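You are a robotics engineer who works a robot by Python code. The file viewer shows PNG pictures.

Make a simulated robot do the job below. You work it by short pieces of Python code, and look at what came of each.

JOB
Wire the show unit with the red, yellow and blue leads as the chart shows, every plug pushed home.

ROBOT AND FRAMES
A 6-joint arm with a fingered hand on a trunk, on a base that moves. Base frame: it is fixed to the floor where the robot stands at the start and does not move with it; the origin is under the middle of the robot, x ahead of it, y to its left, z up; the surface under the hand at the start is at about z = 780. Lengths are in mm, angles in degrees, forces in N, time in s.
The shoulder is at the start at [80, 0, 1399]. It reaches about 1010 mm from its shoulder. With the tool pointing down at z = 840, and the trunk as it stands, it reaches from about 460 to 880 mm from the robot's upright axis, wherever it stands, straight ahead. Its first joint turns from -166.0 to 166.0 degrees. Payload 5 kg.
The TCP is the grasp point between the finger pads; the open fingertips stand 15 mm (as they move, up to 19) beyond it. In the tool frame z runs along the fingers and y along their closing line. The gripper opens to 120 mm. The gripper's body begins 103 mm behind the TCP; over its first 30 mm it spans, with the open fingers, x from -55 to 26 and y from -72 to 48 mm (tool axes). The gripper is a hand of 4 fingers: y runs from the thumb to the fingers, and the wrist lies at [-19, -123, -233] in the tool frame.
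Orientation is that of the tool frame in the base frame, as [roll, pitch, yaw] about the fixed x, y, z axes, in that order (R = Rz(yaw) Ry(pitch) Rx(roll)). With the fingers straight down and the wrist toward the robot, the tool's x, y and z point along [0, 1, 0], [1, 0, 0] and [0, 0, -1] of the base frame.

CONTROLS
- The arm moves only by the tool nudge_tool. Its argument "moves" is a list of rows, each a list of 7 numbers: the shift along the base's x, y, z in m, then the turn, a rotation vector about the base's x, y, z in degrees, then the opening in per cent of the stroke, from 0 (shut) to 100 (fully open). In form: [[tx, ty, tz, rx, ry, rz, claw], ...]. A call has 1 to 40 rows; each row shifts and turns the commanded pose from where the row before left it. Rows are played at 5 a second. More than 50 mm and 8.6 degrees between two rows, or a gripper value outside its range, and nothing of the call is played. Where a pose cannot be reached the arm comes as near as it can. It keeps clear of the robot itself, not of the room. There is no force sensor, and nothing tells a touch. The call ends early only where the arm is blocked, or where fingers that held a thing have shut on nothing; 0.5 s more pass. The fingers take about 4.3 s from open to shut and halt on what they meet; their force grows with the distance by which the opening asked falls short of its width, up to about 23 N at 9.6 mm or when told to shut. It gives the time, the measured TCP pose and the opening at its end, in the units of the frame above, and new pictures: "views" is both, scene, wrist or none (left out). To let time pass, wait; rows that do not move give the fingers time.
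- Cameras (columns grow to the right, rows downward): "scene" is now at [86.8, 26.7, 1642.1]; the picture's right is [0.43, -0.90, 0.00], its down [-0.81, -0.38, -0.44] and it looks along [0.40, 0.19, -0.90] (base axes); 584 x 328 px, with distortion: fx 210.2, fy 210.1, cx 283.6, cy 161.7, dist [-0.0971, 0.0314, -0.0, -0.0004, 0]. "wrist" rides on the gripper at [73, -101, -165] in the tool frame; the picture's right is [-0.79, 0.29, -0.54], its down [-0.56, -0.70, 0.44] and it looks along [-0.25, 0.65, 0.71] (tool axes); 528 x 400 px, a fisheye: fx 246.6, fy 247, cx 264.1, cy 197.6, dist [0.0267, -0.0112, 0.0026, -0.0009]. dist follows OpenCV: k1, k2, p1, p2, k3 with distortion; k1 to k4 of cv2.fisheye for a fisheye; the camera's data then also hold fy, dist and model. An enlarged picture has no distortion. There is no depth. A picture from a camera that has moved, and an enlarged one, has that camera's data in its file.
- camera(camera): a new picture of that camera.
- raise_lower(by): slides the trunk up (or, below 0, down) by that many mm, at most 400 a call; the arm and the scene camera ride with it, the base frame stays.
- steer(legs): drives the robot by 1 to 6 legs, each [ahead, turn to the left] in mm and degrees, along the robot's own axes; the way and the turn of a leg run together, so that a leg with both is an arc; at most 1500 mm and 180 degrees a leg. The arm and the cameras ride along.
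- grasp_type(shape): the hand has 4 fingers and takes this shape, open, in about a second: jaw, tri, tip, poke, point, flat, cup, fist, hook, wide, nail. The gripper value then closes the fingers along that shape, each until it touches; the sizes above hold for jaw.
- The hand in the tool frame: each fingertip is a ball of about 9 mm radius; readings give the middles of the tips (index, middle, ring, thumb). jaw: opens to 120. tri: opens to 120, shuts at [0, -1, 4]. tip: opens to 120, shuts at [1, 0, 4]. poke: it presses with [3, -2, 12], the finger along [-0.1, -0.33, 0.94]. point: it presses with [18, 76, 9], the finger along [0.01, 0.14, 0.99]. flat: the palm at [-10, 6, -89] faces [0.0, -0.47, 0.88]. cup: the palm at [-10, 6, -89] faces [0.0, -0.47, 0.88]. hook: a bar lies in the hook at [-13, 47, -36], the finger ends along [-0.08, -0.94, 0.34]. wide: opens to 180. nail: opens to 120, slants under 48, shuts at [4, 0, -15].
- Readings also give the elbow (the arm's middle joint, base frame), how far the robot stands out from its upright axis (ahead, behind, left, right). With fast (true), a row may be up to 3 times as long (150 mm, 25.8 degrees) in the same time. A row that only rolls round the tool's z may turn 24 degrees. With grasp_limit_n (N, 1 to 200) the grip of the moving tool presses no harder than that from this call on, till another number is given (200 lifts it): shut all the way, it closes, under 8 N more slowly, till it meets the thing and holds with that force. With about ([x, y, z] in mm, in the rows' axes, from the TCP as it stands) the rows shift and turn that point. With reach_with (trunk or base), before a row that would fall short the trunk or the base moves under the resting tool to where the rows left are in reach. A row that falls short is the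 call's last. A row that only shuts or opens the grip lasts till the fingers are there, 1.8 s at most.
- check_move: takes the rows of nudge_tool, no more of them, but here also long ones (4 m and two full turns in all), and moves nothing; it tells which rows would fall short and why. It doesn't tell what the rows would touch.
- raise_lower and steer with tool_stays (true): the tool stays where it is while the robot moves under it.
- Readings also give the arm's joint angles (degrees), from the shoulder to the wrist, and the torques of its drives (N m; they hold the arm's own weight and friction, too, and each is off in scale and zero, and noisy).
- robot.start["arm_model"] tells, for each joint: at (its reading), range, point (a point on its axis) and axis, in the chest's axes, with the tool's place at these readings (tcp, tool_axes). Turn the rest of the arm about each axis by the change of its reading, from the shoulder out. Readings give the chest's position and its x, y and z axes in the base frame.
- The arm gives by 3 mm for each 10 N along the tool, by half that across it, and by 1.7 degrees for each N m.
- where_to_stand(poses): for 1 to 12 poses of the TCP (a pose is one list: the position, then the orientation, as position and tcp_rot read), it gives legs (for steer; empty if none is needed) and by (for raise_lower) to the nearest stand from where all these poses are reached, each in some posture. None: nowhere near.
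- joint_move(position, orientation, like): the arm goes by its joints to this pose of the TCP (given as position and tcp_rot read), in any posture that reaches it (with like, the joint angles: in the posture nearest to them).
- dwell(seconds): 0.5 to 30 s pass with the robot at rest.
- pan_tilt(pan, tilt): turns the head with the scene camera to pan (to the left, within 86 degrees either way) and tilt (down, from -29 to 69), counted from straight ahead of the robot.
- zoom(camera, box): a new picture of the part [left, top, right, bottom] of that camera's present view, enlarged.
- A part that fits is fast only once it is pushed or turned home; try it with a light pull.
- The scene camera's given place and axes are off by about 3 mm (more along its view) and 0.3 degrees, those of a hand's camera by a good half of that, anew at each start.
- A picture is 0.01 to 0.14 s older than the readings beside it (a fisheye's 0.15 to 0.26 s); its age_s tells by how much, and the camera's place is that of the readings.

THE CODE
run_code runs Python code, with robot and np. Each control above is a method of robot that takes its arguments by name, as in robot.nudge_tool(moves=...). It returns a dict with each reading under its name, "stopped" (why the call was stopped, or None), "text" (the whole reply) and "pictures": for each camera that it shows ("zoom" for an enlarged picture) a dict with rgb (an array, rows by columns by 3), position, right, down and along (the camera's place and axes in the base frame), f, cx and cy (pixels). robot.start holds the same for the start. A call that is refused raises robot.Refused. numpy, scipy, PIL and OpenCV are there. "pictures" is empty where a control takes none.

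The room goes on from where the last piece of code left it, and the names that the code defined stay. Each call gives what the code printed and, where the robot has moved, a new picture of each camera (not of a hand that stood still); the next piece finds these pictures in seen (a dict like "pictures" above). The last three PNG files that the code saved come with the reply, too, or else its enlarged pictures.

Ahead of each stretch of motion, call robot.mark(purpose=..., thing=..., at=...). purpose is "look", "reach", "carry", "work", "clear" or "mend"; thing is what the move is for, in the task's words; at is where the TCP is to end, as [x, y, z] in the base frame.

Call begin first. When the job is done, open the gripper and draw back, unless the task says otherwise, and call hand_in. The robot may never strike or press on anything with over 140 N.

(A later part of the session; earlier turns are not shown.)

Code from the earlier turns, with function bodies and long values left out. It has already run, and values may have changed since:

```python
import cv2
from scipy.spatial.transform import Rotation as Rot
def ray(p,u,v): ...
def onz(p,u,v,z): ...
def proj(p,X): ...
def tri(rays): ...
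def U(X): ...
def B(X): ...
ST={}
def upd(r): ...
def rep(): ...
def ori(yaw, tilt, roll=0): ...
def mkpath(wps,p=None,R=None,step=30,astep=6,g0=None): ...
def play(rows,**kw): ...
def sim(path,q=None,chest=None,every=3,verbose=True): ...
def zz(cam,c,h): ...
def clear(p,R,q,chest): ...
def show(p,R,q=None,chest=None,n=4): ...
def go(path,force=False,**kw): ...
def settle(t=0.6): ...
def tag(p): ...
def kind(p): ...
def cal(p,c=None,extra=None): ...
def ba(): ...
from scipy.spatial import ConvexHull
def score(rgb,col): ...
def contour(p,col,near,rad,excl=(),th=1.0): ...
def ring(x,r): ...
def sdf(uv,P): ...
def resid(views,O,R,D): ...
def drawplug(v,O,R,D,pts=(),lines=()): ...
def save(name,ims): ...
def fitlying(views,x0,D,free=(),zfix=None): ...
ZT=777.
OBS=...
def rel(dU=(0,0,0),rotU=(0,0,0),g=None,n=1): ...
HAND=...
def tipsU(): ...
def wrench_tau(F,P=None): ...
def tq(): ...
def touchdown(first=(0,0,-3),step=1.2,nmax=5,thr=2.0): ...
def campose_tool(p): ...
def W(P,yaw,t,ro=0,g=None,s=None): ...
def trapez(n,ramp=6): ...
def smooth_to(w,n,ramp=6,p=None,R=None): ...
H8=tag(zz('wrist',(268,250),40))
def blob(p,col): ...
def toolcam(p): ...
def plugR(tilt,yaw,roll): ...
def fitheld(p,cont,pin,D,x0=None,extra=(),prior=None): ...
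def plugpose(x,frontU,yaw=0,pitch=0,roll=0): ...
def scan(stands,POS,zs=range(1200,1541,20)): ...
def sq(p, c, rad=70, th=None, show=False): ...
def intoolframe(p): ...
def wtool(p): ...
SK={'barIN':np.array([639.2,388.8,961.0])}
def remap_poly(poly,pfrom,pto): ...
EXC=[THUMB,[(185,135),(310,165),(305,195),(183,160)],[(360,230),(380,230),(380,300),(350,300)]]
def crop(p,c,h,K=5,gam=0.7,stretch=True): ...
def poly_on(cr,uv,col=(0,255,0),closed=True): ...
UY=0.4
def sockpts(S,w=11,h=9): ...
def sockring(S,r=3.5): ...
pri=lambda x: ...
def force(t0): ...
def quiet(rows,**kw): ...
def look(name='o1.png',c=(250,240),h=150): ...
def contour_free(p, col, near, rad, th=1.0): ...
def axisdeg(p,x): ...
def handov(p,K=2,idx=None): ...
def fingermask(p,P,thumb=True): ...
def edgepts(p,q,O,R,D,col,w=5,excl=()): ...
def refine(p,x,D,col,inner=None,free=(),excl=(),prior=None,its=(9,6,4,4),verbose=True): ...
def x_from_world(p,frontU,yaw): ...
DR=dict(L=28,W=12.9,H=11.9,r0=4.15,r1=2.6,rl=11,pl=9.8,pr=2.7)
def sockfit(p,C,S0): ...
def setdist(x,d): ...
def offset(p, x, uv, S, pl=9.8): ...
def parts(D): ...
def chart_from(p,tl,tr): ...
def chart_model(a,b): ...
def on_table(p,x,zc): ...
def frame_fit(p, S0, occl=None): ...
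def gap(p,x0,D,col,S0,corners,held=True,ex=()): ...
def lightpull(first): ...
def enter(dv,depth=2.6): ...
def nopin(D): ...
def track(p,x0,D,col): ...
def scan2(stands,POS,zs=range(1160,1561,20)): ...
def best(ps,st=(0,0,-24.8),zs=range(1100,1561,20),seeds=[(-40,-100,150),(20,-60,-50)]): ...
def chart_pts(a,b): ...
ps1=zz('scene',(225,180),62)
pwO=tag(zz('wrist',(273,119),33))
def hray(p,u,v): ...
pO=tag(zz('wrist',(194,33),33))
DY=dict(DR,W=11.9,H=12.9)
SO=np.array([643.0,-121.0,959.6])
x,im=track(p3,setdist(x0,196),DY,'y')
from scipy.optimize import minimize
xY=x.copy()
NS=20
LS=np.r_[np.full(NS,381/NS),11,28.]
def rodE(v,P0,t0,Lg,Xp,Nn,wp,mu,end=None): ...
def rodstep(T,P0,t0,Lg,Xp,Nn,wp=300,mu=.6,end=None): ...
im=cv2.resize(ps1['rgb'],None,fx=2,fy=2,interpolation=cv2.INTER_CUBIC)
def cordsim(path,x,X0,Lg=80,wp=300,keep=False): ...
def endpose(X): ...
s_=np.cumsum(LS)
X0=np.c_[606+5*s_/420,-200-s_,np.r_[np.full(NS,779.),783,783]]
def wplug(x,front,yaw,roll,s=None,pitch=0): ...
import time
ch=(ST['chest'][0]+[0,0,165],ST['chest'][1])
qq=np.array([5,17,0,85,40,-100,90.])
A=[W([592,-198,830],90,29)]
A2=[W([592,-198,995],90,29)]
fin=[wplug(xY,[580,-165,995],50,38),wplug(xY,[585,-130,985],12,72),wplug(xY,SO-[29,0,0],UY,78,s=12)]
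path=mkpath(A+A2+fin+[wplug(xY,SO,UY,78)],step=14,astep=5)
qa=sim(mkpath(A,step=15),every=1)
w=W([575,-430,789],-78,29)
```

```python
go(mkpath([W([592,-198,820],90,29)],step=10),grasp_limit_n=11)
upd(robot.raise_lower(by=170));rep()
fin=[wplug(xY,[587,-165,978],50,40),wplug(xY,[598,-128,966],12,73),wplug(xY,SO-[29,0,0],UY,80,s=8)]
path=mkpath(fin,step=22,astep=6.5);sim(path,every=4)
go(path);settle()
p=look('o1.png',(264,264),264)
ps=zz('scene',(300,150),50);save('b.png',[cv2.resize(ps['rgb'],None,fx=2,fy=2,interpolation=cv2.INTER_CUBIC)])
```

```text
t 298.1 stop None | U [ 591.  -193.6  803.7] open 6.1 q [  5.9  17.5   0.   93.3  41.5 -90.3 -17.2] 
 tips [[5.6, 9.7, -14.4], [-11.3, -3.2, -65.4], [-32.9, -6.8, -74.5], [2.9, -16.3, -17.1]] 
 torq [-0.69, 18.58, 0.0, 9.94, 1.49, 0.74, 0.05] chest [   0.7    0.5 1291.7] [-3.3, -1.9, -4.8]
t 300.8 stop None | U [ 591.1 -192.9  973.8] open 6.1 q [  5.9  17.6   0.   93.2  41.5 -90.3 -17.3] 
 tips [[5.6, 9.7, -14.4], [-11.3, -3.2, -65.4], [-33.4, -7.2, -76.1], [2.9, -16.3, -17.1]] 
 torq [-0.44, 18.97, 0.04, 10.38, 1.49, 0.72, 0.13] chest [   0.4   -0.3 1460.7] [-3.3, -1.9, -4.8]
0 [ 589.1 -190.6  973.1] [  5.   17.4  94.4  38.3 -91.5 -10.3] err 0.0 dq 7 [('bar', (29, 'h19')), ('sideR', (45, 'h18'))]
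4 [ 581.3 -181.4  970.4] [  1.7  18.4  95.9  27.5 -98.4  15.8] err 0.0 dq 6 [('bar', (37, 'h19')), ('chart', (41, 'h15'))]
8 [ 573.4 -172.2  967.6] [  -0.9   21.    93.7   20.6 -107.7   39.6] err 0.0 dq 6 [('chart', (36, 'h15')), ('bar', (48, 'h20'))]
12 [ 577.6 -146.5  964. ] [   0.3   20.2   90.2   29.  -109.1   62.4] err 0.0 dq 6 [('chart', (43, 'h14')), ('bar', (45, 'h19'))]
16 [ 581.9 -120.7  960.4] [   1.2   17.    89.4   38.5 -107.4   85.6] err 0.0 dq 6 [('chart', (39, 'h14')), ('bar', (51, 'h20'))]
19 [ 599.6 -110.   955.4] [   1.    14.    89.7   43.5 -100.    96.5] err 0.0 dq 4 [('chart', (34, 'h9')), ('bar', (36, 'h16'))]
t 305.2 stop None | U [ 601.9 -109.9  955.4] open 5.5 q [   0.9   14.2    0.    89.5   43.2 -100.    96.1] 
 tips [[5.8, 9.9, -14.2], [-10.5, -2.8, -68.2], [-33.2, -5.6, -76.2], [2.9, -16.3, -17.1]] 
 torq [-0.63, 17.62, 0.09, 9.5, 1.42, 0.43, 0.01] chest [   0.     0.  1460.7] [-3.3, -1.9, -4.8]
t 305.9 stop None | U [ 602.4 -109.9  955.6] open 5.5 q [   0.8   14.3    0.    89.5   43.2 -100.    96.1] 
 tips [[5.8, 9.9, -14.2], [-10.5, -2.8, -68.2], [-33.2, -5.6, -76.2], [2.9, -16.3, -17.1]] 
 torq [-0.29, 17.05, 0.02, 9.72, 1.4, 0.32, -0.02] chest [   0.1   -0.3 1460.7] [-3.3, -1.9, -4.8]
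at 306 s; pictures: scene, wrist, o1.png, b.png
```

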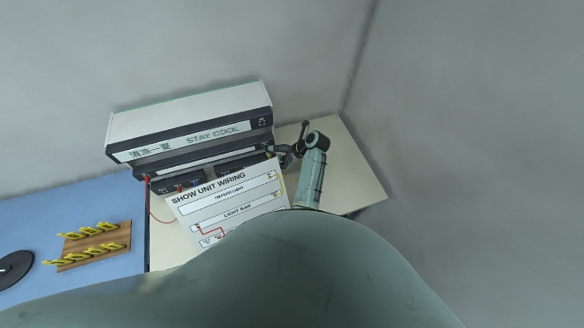

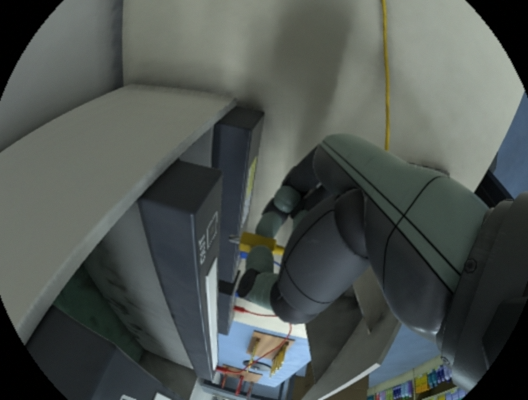

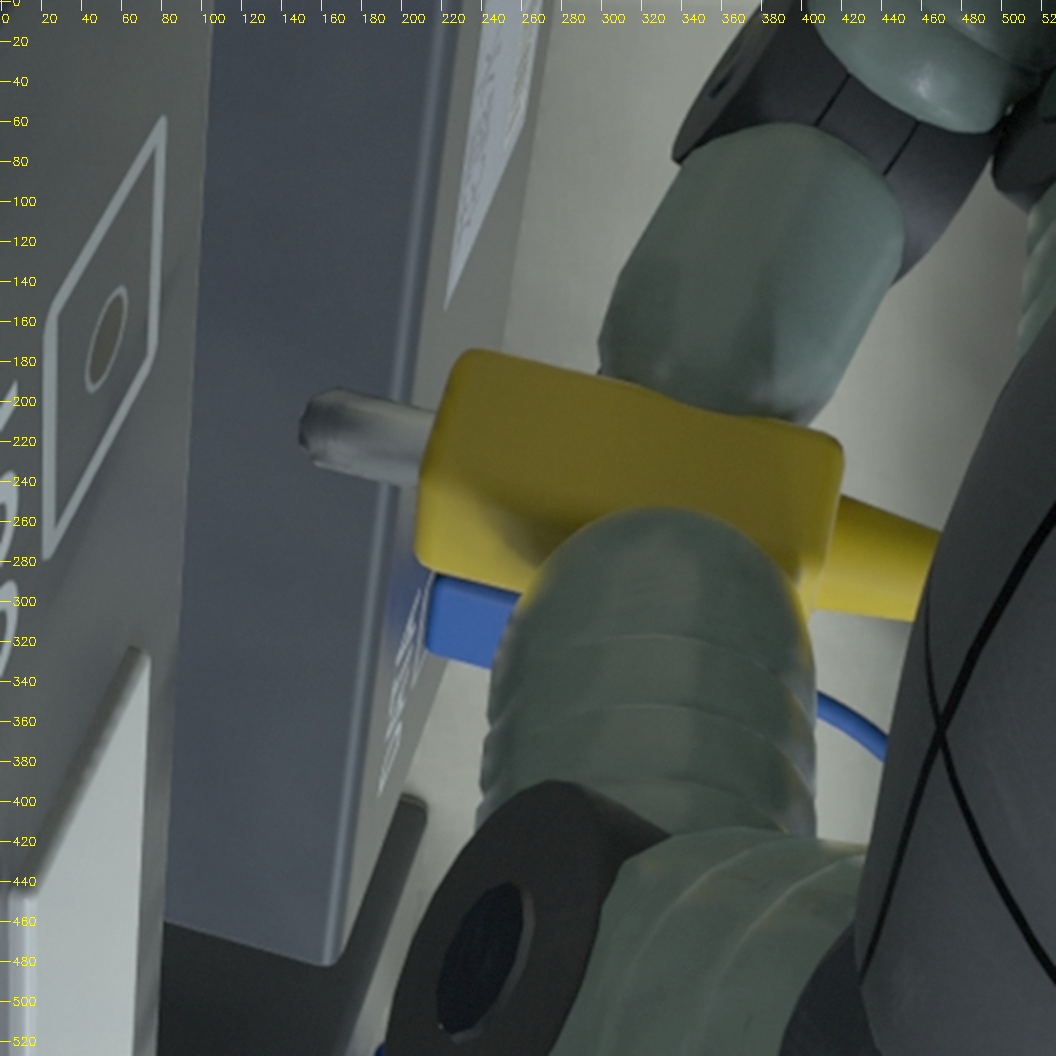

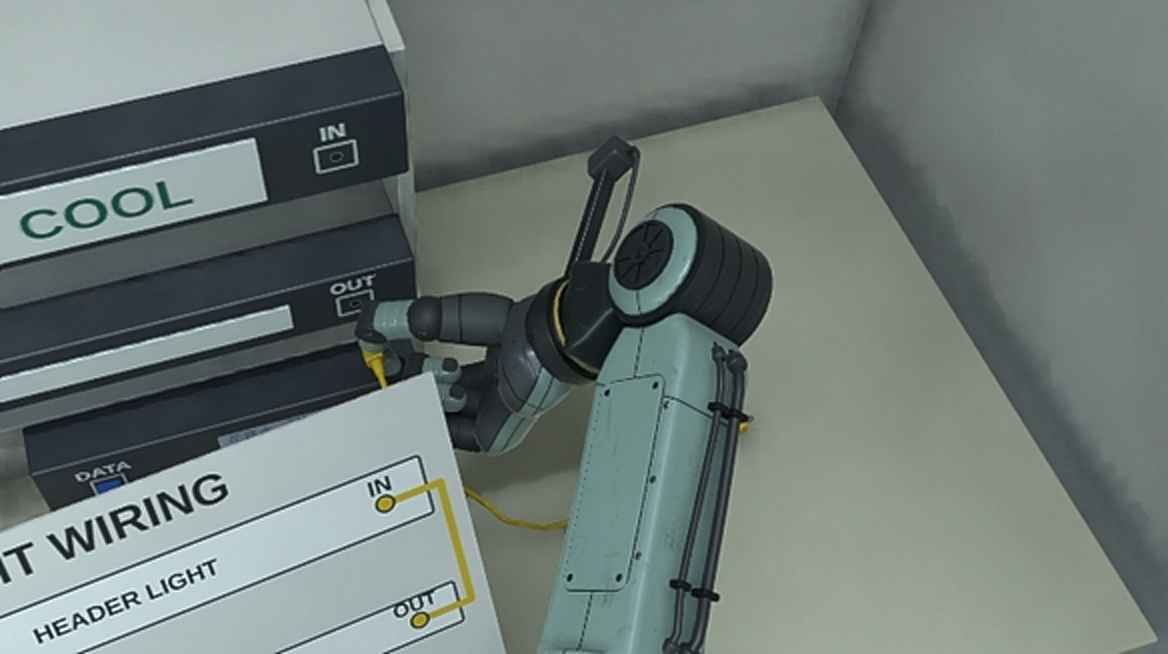

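```python
x,im=track(p,xY,DY,'y')
xf,im2=refine(p,x,nopin(DY),'y',None,excl=[remap_poly(EXC[1],H8,p)],its=(4,3))
uv,C=sq(p,(52,169),130);print(uv,sockfit(p,C,SO))
for d in (195.5,196.5,197.5):
    xx=setdist(x,d);print(d,'axis at pinch',xx[:3]-18*plugR(*xx[3:])[:,0]);dv=offset(p,xx,uv,SO)
X,e=tri([ray(cal(pO),*sq(pO,(805-528,182),150)[0]),ray(cal(pwO),*sq(pwO,(259,273),95)[0]),ray(cal(p),*uv)]);print('OUT',U(X),e)
print('2nd plug front',U(onz(cal(ps),747/2,424/2,783)))
psO2=zz('scene',(272,147),28);save('a.png',[im,crop(psO2,(265,160),66,4)[0]])
```

```text
front [18.2 -3.6 -3.9] ang [29.   4.1 -0.1] dist 195.9 {} med 0.21 n 124 world yaw,pitch [1.2 0.9]
front [18.2 -3.7 -4.1] ang [29.   4.1 -0.1] dist 195.7 {} med 0.20 n 94 world yaw,pitch [1.2 0.9]
[ 52.2 167.9] (array([ 642.8, -121.8,  960. ]), np.float64(0.5071375415122645))
195.5 axis at pinch [  2.6  -2.5 -12.9]
tip by tcp [ 626.5 -121.2  961. ] by cam [ 627.4 -121.7  962.5] -> go [15.4 -0.1 -2.6]
196.5 axis at pinch [  2.3  -2.  -12.1]
tip by tcp [ 626.6 -120.5  960.3] by cam [ 627.5 -120.9  961.8] -> go [15.4 -0.9 -1.9]
197.5 axis at pinch [  1.9  -1.5 -11.3]
tip by tcp [ 626.6 -119.7  959.7] by cam [ 627.5 -120.2  961.1] -> go [15.4 -1.7 -1.3]
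OUT [ 642.5 -121.4  959.4] [0.7510489942605832, 0.8605565079920406, 0.4903690573414672]
2nd plug front [ 559.1 -412.7  783. ]
at 306 s; pictures: a.png
```

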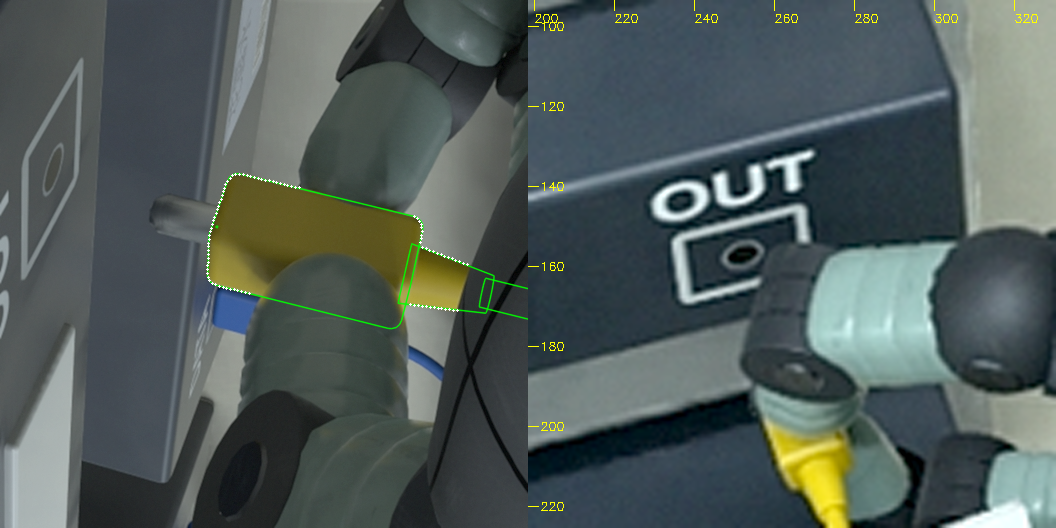

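```python
SO=np.array([642.8,-121.3,959.6]);xY=setdist(x,195.7)
dv=offset(p,xY,uv,SO)
play(rel(dv-[3.5,0,0],n=3)+rel());settle(0.5)
p=tag(zz('wrist',(250,245),44))
x,im=track(p,xY,DY,'y');x=setdist(x,195.7)
psO2=tag(zz('scene',(272,147),28));q=cal(psO2)
cr=crop(psO2,(262,180),52,6);O=ST['p']+ST['R']@x[:3];Rp=ST['R']@plugR(*x[3:])
for pt in parts(DY)[:2]:
    u=proj(q,O+pt@Rp.T);poly_on(cr,u[ConvexHull(u).vertices])
poly_on(cr,proj(q,sockpts(SO)),(255,0,255))
cw=crop(p,(175,205),125,3);poly_on(cw,proj(cal(p),sockpts(SO)),(255,0,255))
save('a.png',[cw[0],cr[0]])
```

```text
tip by tcp [ 626.6 -121.1  960.8] by cam [ 627.4 -121.5  962.3] -> go [15.4 -0.5 -2.3]
t 306.9 stop None | U [ 613.1 -111.4  952.6] open 5.5 q [  0.2  15.8   0.   86.9  43.  -98.9  95.8] 
 tips [[5.8, 9.9, -14.2], [-10.5, -2.8, -68.2], [-33.2, -5.6, -76.2], [2.9, -16.3, -17.1]] 
 torq [-0.17, 17.69, 0.13, 9.73, 1.4, 0.39, -0.02] chest [   0.1   -0.2 1460.7] [-3.3, -1.9, -4.8]
t 307.4 stop None | U [ 613.1 -111.5  952.7] open 5.5 q [  0.2  15.8   0.   86.9  43.  -98.9  95.8] 
 tips [[5.8, 9.9, -14.2], [-10.5, -2.8, -68.2], [-33.2, -5.6, -76.2], [2.9, -16.3, -17.1]] 
 torq [-0.46, 17.19, 0.02, 9.89, 1.41, 0.33, -0.01] chest [   0.1   -0.2 1460.7] [-3.3, -1.9, -4.8]
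front [18.2 -3.6 -4. ] ang [29.   4.1 -0.1] dist 195.7 {} med 0.13 n 124 world yaw,pitch [1.3 0.9]
at 307 s; pictures: scene, wrist, a.png
```

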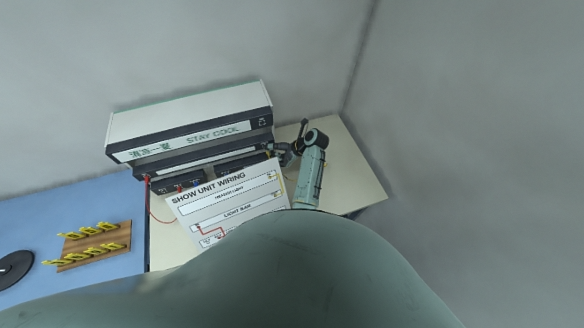

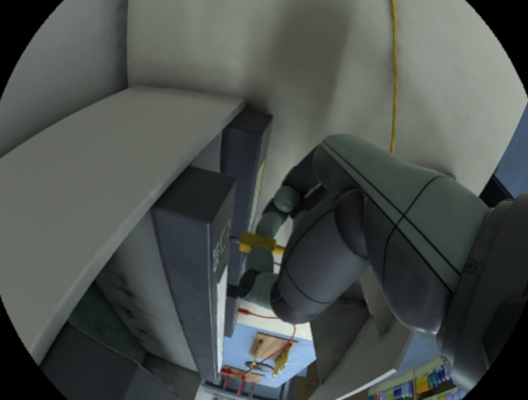

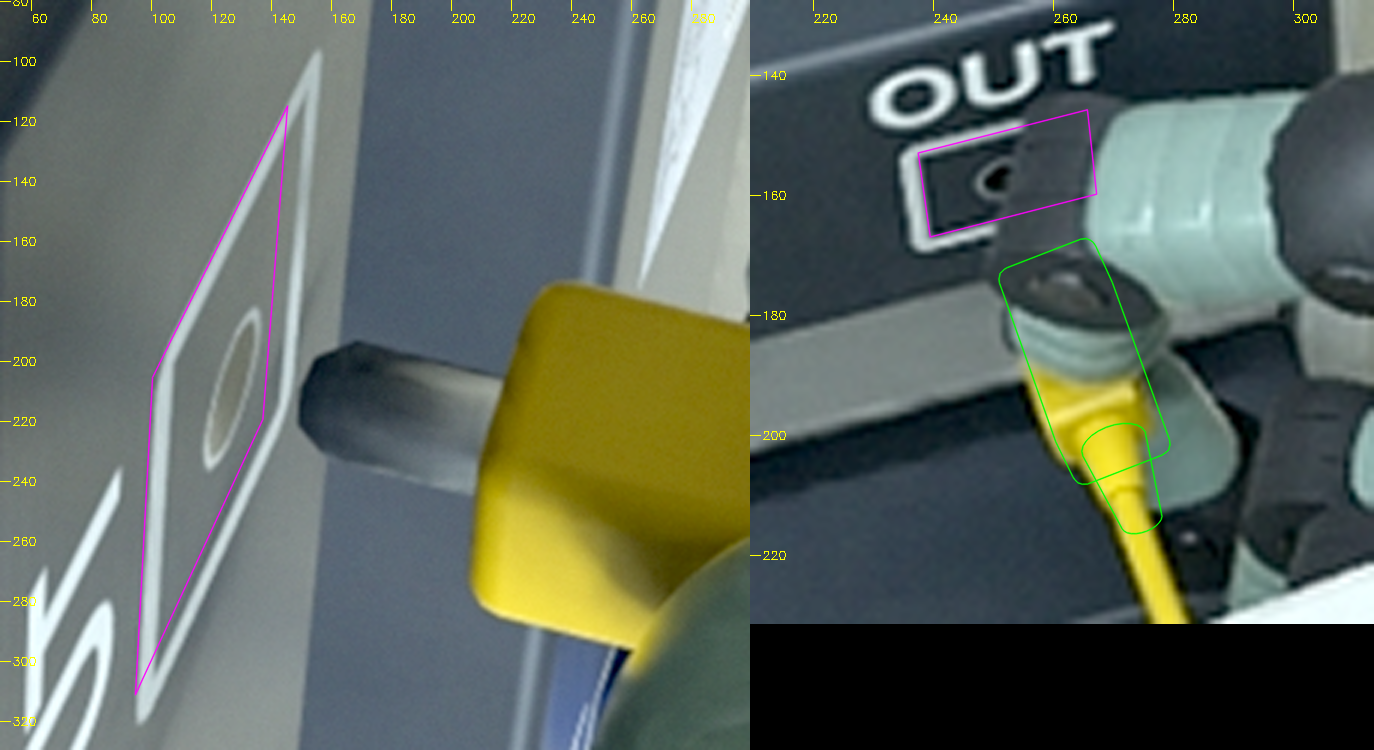

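```python
dv=offset(p,x,(127,209),SO);xY=x
robot.mark(purpose='work',thing='yellow plug into light bar OUT',at=[float(v) for v in ST['p']+B([dv[0]+10,dv[1],dv[2]])])
ST['t0']=tq();p0=U(ST['p'])
quiet(rel((1.2,dv[1],dv[2]))+rel())
e=p0+dv-U(ST['p']);print('rest',e)
quiet(rel((e[0]+2.8,.7*e[1],.7*e[2]),n=3)+rel())
p=look('o1.png',(200,215),130)
```

```text
tip by tcp [ 637.2 -122.7  957.9] by cam [ 638.8 -122.4  958.6] -> go [3.2 0.8 0.3]
t 307.9 U [ 614.5 -111.3  954.6] open 5.5 F on hand [-0.  -0.2  0.2] tips [[5.8, 9.9, -14.2], [2.9, -16.3, -17.1]]
rest [ 1.8  0.5 -1.6]
t 309.2 U [ 619.4 -109.   954.1] open 5.5 F on hand [-1.4 -0.9  0.3] tips [[5.0, 10.4, -13.6], [2.3, -16.5, -17.6]]
at 309 s; pictures: scene, wrist, o1.png
```

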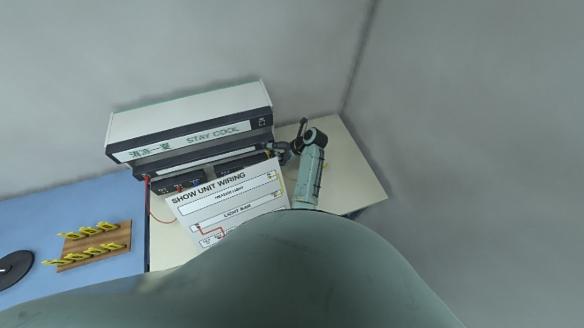

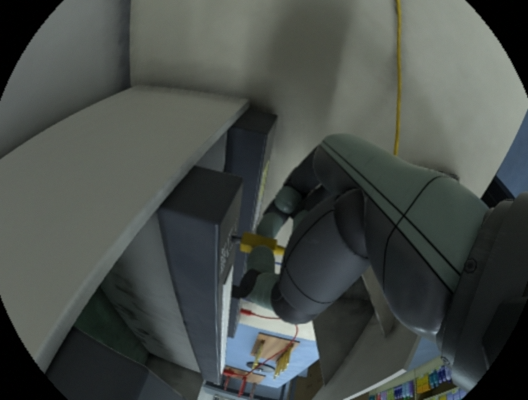

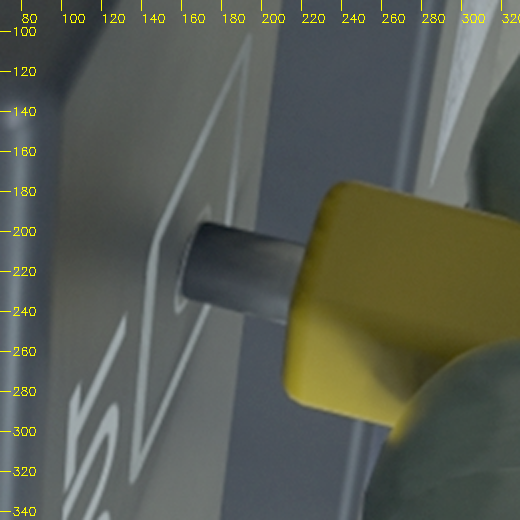

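```python
quiet(rel((0,-0.8,-0.6))+rel((8,-0.2,-0.3),n=4)+rel(),grasp_limit_n=16)
p=look('o1.png',(270,225),170)
```

```text
t 310.6 U [ 622.2 -111.6  949.7] open 5.4 F on hand [-8.1  0.   1.7] tips [[5.0, 10.4, -13.6], [1.6, -15.1, -17.2]]
at 311 s; pictures: scene, wrist, o1.png
```

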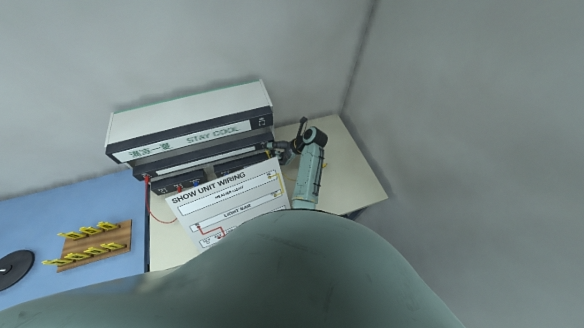

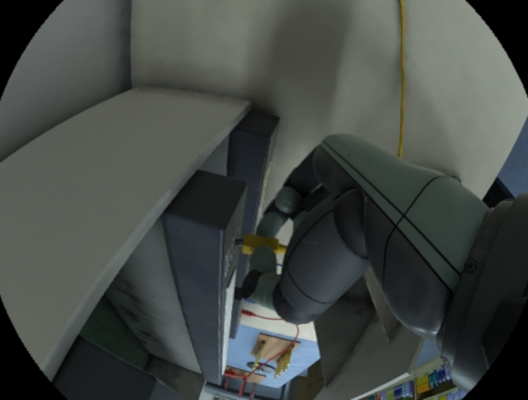

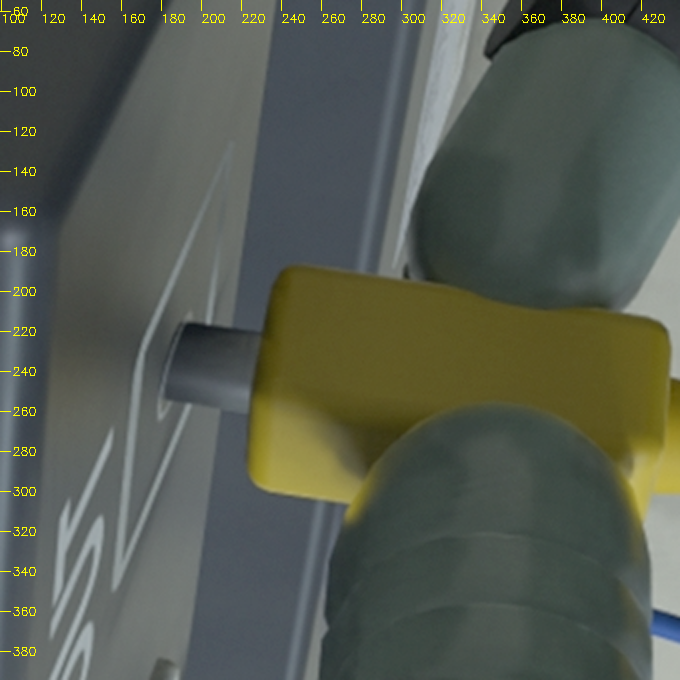

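```python
x0=xY+[-1.5,-2,-1,0,8,0]
x,im=track(p,setdist(x0,195.7),DY,'y');save('a.png',[im])
print('rot since',U(Rot.from_matrix(ST['R']@psO2['tcp'][1].T).as_rotvec(degrees=True)))
psO3=tag(zz('scene',(272,147),28));save('b.png',[crop(psO2,(262,180),52,5)[0],crop(psO3,(262,180),52,5)[0]])
```

```text
front [15.7 -4.8 -4.4] ang [30.   9.6  0.2] dist 196.2 {} med 0.16 n 115 world yaw,pitch [3.2 6.1]
rot since [0.1 0.  0. ]
at 311 s; pictures: a.png, b.png
```

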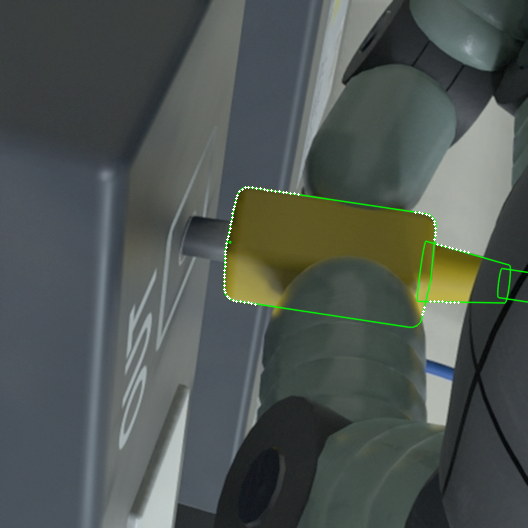

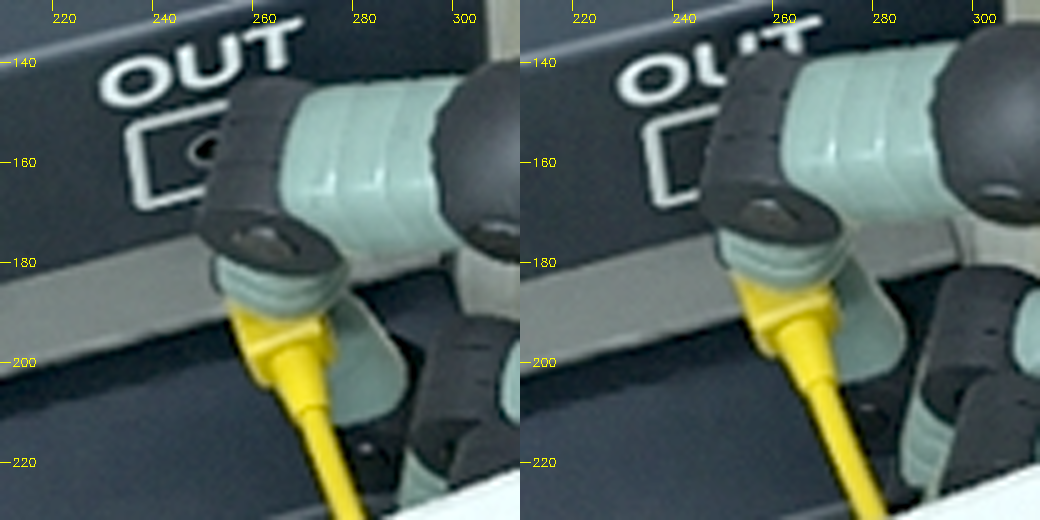

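```python
quiet(rel((0.5,0.8,2.5))+rel((3,0.5,1.3),n=2)+rel())
p=look('o1.png',(270,225),170)
x,im=track(p,setdist(x+[0,.5,0,0,-3,0],195.8),DY,'y')
```

```text
t 311.7 U [ 625.4 -109.2  954.6] open 5.6 F on hand [-11.5  -1.2  -2.4] tips [[5.4, 11.1, -14.0], [1.6, -15.1, -17.2]]
front [15.1 -2.8 -5.1] ang [29.4  4.7  0. ] dist 196.4 {} med 0.18 n 112 world yaw,pitch [1.5 1.1]
at 312 s; pictures: scene, wrist, o1.png
```

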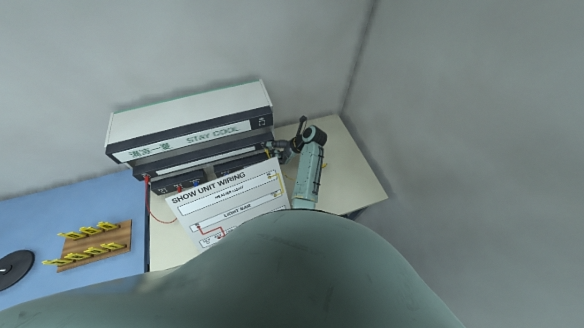

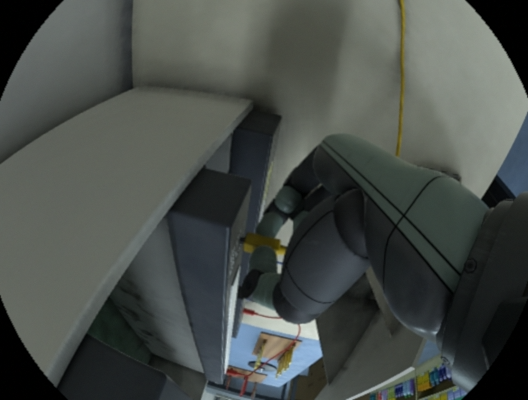

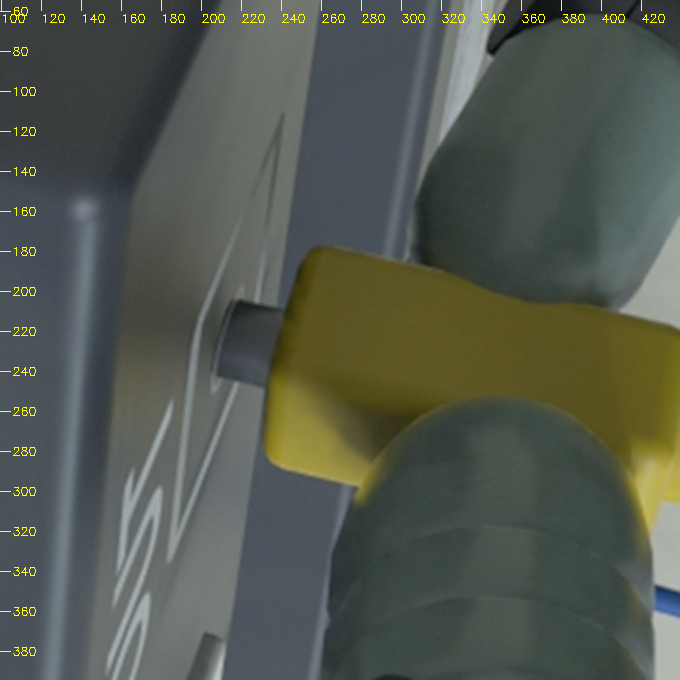

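```python
quiet(rel((6.5,0,0),n=4)+rel(),grasp_limit_n=17)
p=look('o1.png',(280,250),190)
x,im=track(p,setdist(x,196),DY,'y')
```

```text
t 312.8 U [ 631.8 -109.9  954. ] open 4.6 F on hand [-12.3  -2.   -2.7] tips [[4.6, 11.3, -13.0], [-0.2, -15.1, -17.0]]
front [13.1 -2.1 -5.3] ang [30.   4.6  0.2] dist 197.1 {} med 0.25 n 88 world yaw,pitch [2.2 0.7]
at 313 s; pictures: scene, wrist, o1.png
```

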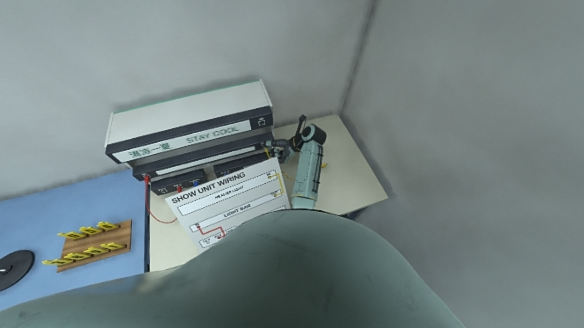

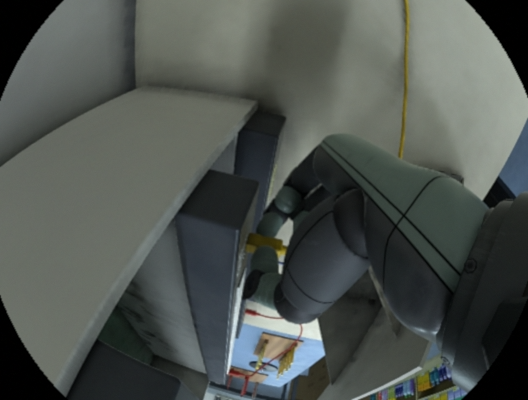

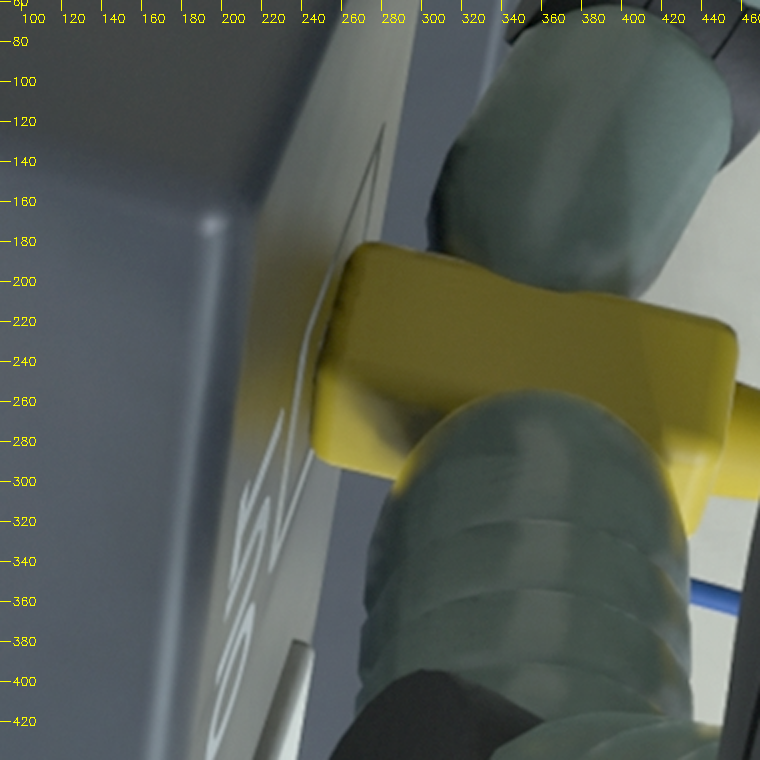

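```python
def frontpx(p,x): return proj(cal(toolcam(p)),x[:3])[0]
print('front px',frontpx(p,x));pa=p
quiet(rel((2.2,0,0),n=2)+rel())
pb=tag(zz('wrist',(250,245),44));xb,im=track(pb,x,DY,'y');print('front px',frontpx(pb,xb))
lightpull(9)
pc_=tag(zz('wrist',(250,245),44));xc,im=track(pc_,x+[2,0,1,0,0,0],DY,'y');print('front px',frontpx(pc_,xc))
save('a.png',[crop(v,(255,235),120,3)[0][:,150:570] for v in(pa,pb,pc_)])
```

```text
front px [254.7 233.5]
t 313.5 U [ 631.5 -110.5  954.4] open 4.5 F on hand [-15.8  -1.2  -0.4] tips [[4.7, 11.0, -14.4], [-1.2, -14.6, -17.1]]
front [12.5 -1.7 -4.7] ang [35.3  1.   1.7] dist 196.5 {} med 0.18 n 103 world yaw,pitch [ 6.8 -3.7]
front px [256.8 234.2]
t 314.4 U [ 631.  -111.   954.7] open 4.4 F on hand [ 1.5 -1.2 -3.1] tips [[5.2, 11.4, -12.2], [1.0, -15.1, -17.0]]
t 314.8 U [ 630.7 -110.7  955.1] open 4.4 F on hand [ 1.5 -2.  -2.6] tips [[5.2, 11.4, -12.2], [1.0, -15.1, -17.0]]
front [13.4 -1.3 -4.2] ang [34.2  0.1  1.4] dist 196.9 {} med 0.13 n 99 world yaw,pitch [ 5.5 -4.2]
front px [251.2 230.1]
at 315 s; pictures: scene, wrist, a.png
```

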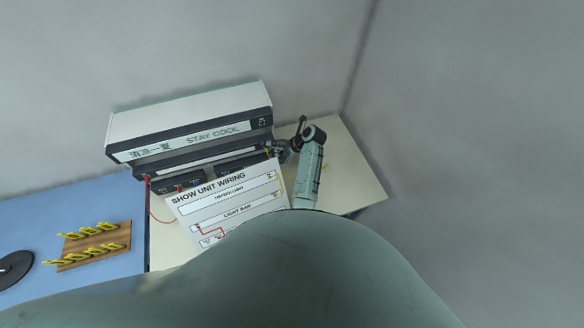

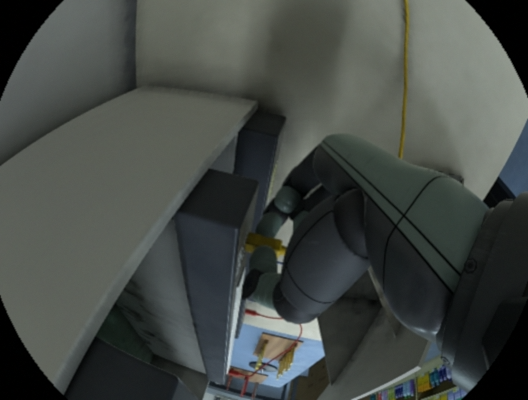

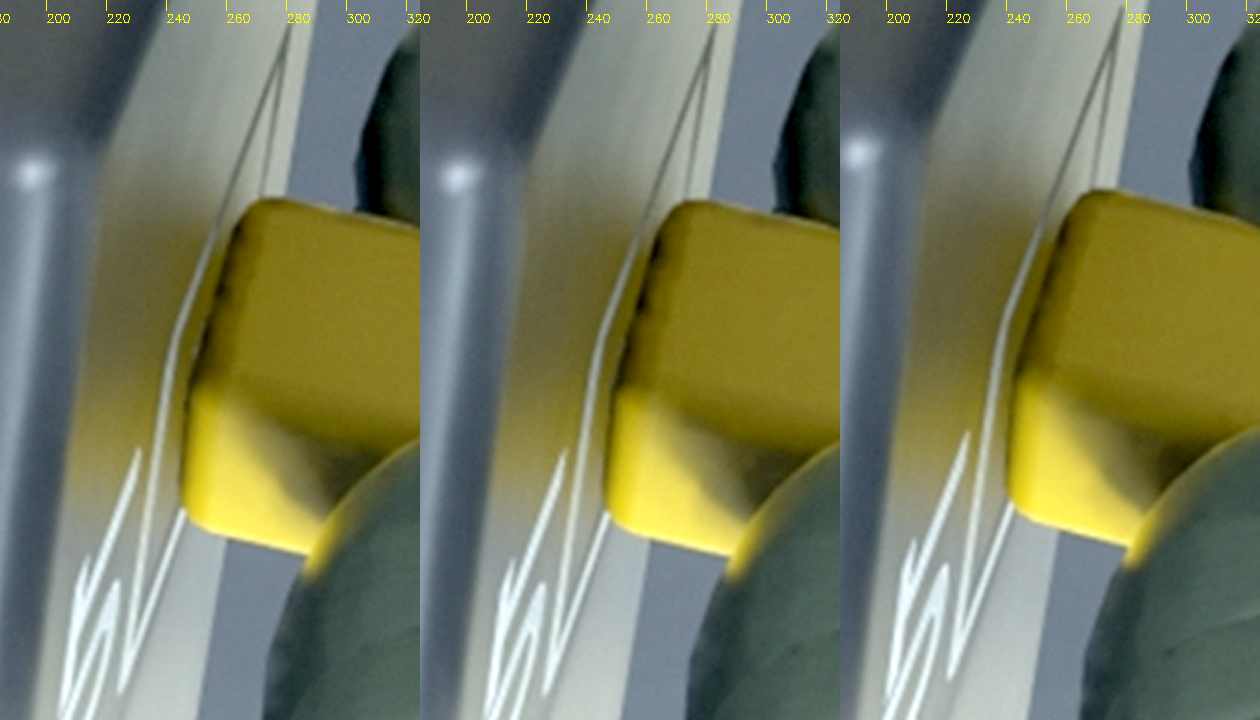

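```python
cs=cordsim(mkpath([W([592,-198,820],90,29),W([592,-198,990],90,29)]+fin+[wplug(xY,SO,UY,80)],p=W([605,-183,806],92.5,29.5)[0],R=ori(92.5,29.5),step=14,astep=5),xY,X0,80,110)[-1]
print(endpose(cs));print(np.round(cs[::2]).tolist())
CORD=np.concatenate([cs[:-1]+(cs[1:]-cs[:-1])*s for s in(0,.33,.67)])
def cordclear(p_,R_):
    C=U(np.array([p_+R_@np.array(c) for c,_ in HAND]));d=np.linalg.norm(C[:,None]-CORD[None],axis=2).min(1)-np.array([r for _,r in HAND]);return round(d.min()),int(d.argmin())
OBS['plugOUT']=((600,-129,952),(643,-113,968))
p_,R_=ST['p'],ST['R']
path=mkpath([(p_+B([-8,-10,2]),R_,22,7),(p_+B([-28,-45,10]),R_,22,15),W([580,-240,1005],-15,29,55,g=20)],g0=22,step=30,astep=7)
print([cordclear(a,b) for a,b,_ in path]);sim(path,every=2)
robot.mark(purpose='clear',thing='yellow plug in light bar OUT',at=[float(v) for v in path[-1][0]])
play(rel(g=22,n=2));go(path)
ps=zz('scene',(310,160),45);save('b.png',[cv2.resize(ps['rgb'],None,fx=2,fy=2,interpolation=cv2.INTER_CUBIC)])
```

```text
([576.0, -416.0, 782.0], -80)
[[604.0, -122.0, 960.0], [572.0, -130.0, 942.0], [557.0, -146.0, 911.0], [551.0, -166.0, 879.0], [549.0, -189.0, 849.0], [550.0, -216.0, 823.0], [552.0, -248.0, 801.0], [556.0, -283.0, 787.0], [561.0, -320.0, 780.0], [566.0, -357.0, 779.0], [573.0, -395.0, 781.0], [580.0, -433.0, 783.0]]
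[(1, 22), (5, 22), (16, 22), (28, 22), (40, 22), (55, 20), (70, 20), (86, 20), (101, 16), (115, 16)]
0 [ 626.7 -115.7  956.1] [ -0.   17.7  84.7  42.9 -98.5  96.1] err 0.0 dq 1 [('plugOUT', (3, 'h23')), ('bar', (9, 'h16'))]
2 [ 616.1 -132.3  959.8] [   2.3   17.7   85.4   43.2 -100.4   94.9] err 0.0 dq 2 [('plugOUT', (12, 'h16')), ('bar', (20, 'h16'))]
4 [ 602.7 -155.7  965.1] [   5.3   18.    85.8   43.6 -103.    93.2] err 0.0 dq 2 [('bar', (33, 'h16')), ('plugOUT', (34, 'h16'))]
6 [ 596.7 -185.   977.6] [   5.4   15.5   96.    34.9 -102.6   96.8] err 0.0 dq 5 [('bar', (47, 'h16')), ('hdr', (58, 'h15'))]
8 [ 590.6 -214.4  990. ] [   4.6   13.6  104.1   25.2 -101.8   99.3] err 0.0 dq 5 [('hdr', (65, 'h15')), ('bar', (69, 'h16'))]
9 [ 587.5 -229.1  996.3] [   3.9   12.7  107.4   20.1 -101.1  100.2] err 0.0 dq 5 [('hdr', (70, 'h15')), ('bar', (81, 'h16'))]
t 316.6 stop None | U [ 630.3 -109.3  956. ] open 27.3 q [ -0.9  17.8   0.   84.4  42.8 -97.8  96.5] 
 tips [[4.2, 22.6, -14.4], [-10.4, -3.5, -56.1], [-33.6, -8.5, -66.2], [2.6, -22.7, -16.9]] 
 torq [-0.54, 18.62, 0.11, 9.59, 1.4, 0.32, 0.01] chest [   0.3   -1.3 1461.2] [-3.3, -1.9, -4.8]
t 319.6 stop None | U [ 588.1 -228.8  994.6] open 25.6 q [   3.7   12.5    0.   107.2   20.1 -100.6  100.5] 
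 tips [[3.4, 22.0, -15.5], [-11.0, -3.9, -54.9], [-33.6, -8.5, -66.2], [3.4, -21.7, -16.9]] 
 torq [-0.6, 16.09, 0.09, 9.56, 0.53, 0.86, 0.04] chest [   0.2   -1.4 1461.2] [-3.3, -1.9, -4.8]
at 320 s; pictures: scene, wrist, b.png
```

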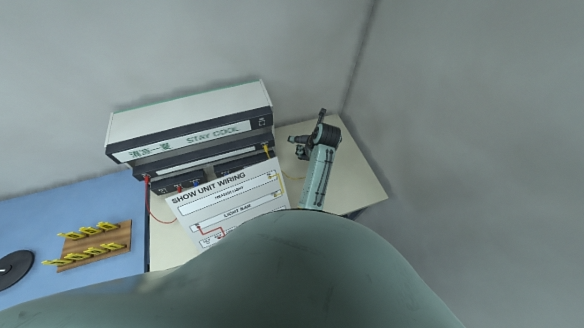

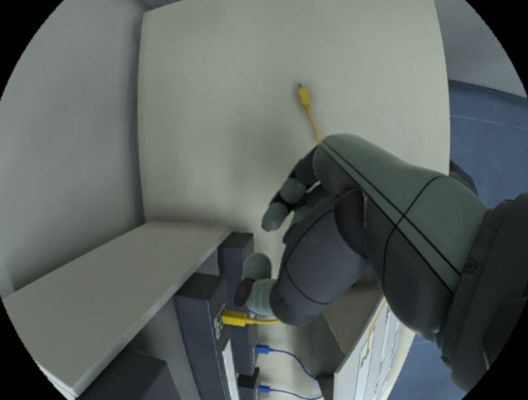

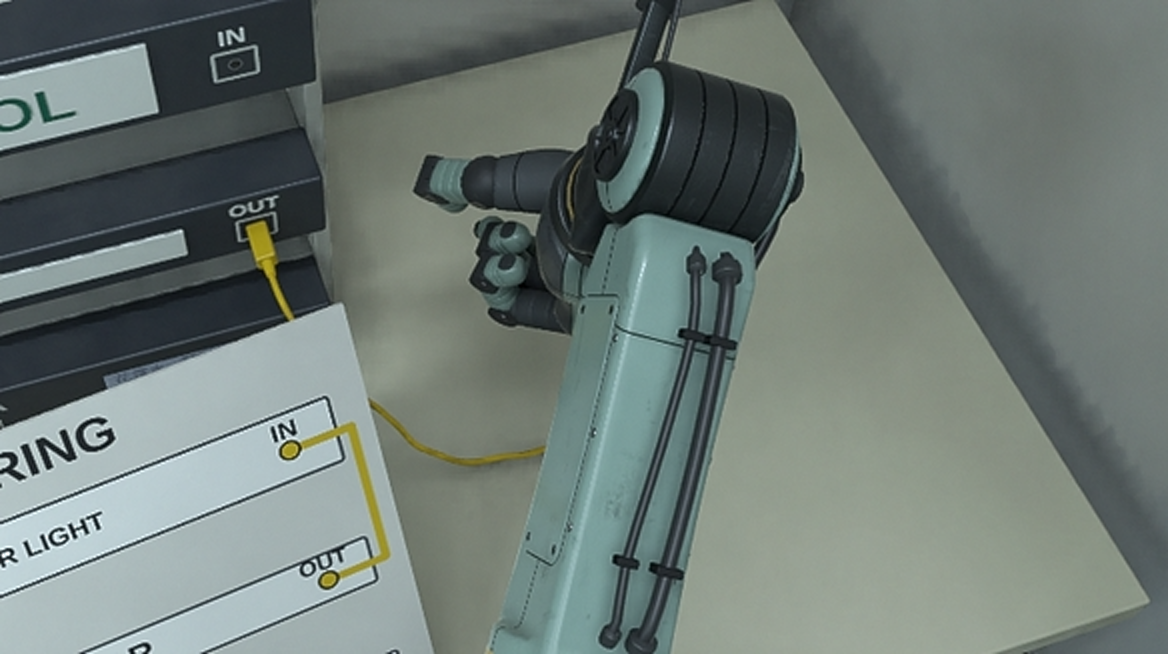

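```python
pY=tag(zz('wrist',(305,100),33));pK=tag(zz('wrist',(245,345),45))
P0=contour(pY,'y',blob(pY,'y'),85)
for D_ in (DR,DY): O,R,d=fitlying([(pY,P0)],[560,-413,783,-70],D_,zfix=ZT+D_['H']/2)
save('a.png',[drawplug((pY,P0),O,R,d),pK['rgb']])
F2=U(O);yw2=np.degrees(np.arctan2(U(R[:,0])[1],U(R[:,0])[0]));P2_=F2-18.5*U(R[:,0]);P2_[2]=789.5;print(P2_,yw2)
for dy in (0,-6):
  for t in (22,29):
    print(dy,t,best([W(P2_,yw2+dy,t)[:2],W(P2_+[0,0,30],yw2+dy,t)[:2]],st=(0,0,-29.6)))
    for zc in (1300,1360,1400):
        w=W(P2_,yw2+dy,t);print('  ',zc,end=' ');show(w[0],w[1],np.array([-3,45,0,45,-42,-108,150.]),(B([0,0,zc]),ST['chest'][1]),n=4)
```

```text
front [ 559.2 -408.9  783. ] yaw -74.6 {} med res 0.68
front [ 558.8 -408.8  783.5] yaw -74.3 {} med res 0.24
[ 553.8 -391.   789.5] -74.3338508420273
0 22 (1320, 1400, [-9.0, 37.0, 52.0, -39.0, -107.0, 145.0])
   1300 [  -8.6   36.6   57.6  -39.9 -111.   141.7] err 0.0 [('chart', (-5, 'el')), ('table', (2, 'h20')), ('bar', (37, 'h2')), ('sideR', (38, 'h2'))]
   1360 [  -8.6   38.5   44.   -37.7 -101.8  149.4] err 0.0 [('table', (2, 'h20')), ('chart', (9, 'fore')), ('bar', (37, 'h2')), ('sideR', (38, 'h2'))]
   1400 [ -8.6  43.1  27.9 -36.8 -92.7 156.4] err 0.0 [('table', (2, 'h20')), ('chart', (16, 'fore')), ('bar', (37, 'h2')), ('sideR', (38, 'h2'))]
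0 29 (1300, 1400, [-10.0, 35.0, 54.0, -43.0, -105.0, 150.0])
   1300 [ -10.3   34.1   59.6  -44.3 -108.5  146. ] err 0.0 [('chart', (-17, 'fore')), ('table', (2, 'h20')), ('bar', (15, 'h2')), ('sideR', (22, 'h2'))]
   1360 [ -10.3   36.1   46.   -42.2 -100.   154.3] err 0.0 [('chart', (-8, 'fore')), ('table', (2, 'h20')), ('bar', (15, 'h2')), ('sideR', (22, 'h2'))]
   1400 [-10.3  40.3  30.8 -41.5 -91.9 161.6] err 0.0 [('chart', (-1, 'fore')), ('table', (2, 'h20')), ('bar', (15, 'h2')), ('sideR', (22, 'h2'))]
-6 22 (1320, 1380, [-8.0, 41.0, 45.0, -36.0, -108.0, 152.0])
   1300 [  -8.1   39.9   51.5  -37.8 -112.4  148.3] err 0.0 [('chart', (-3, 'el')), ('table', (2, 'h20')), ('sideR', (43, 'h2')), ('bar', (44, 'fore'))]
   1360 [  -8.1   43.2   35.1  -35.3 -101.7  156.5] err 0.0 [('table', (2, 'h20')), ('chart', (15, 'fore')), ('sideR', (43, 'h2')), ('bar', (44, 'fore'))]
   1400 [ -8.1  49.9  14.6 -34.1 -90.3 164.3] err 47.8 [('table', (2, 'h20')), ('chart', (27, 'fore')), ('sideR', (43, 'h2')), ('bar', (47, 'fore'))]
-6 29 (1320, 1380, [-10.0, 39.0, 46.0, -41.0, -106.0, 157.0])
   1300 [  -9.9   37.7   53.2  -42.3 -110.3  152.4] err 0.0 [('chart', (-15, 'el')), ('table', (2, 'h20')), ('sideR', (23, 'h2')), ('bar', (25, 'h2'))]
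   1360 [  -9.9   41.    36.9  -40.  -100.5  161.3] err 0.0 [('chart', (0, 'fore')), ('table', (2, 'h20')), ('sideR', (23, 'h2')), ('bar', (25, 'h2'))]
   1400 [ -9.9  48.8  13.8 -39.  -88.7 171. ] err 11.5 [('table', (2, 'h20')), ('chart', (9, 'fore')), ('sideR', (23, 'h2')), ('bar', (25, 'h2'))]
at 320 s; pictures: a.png
```

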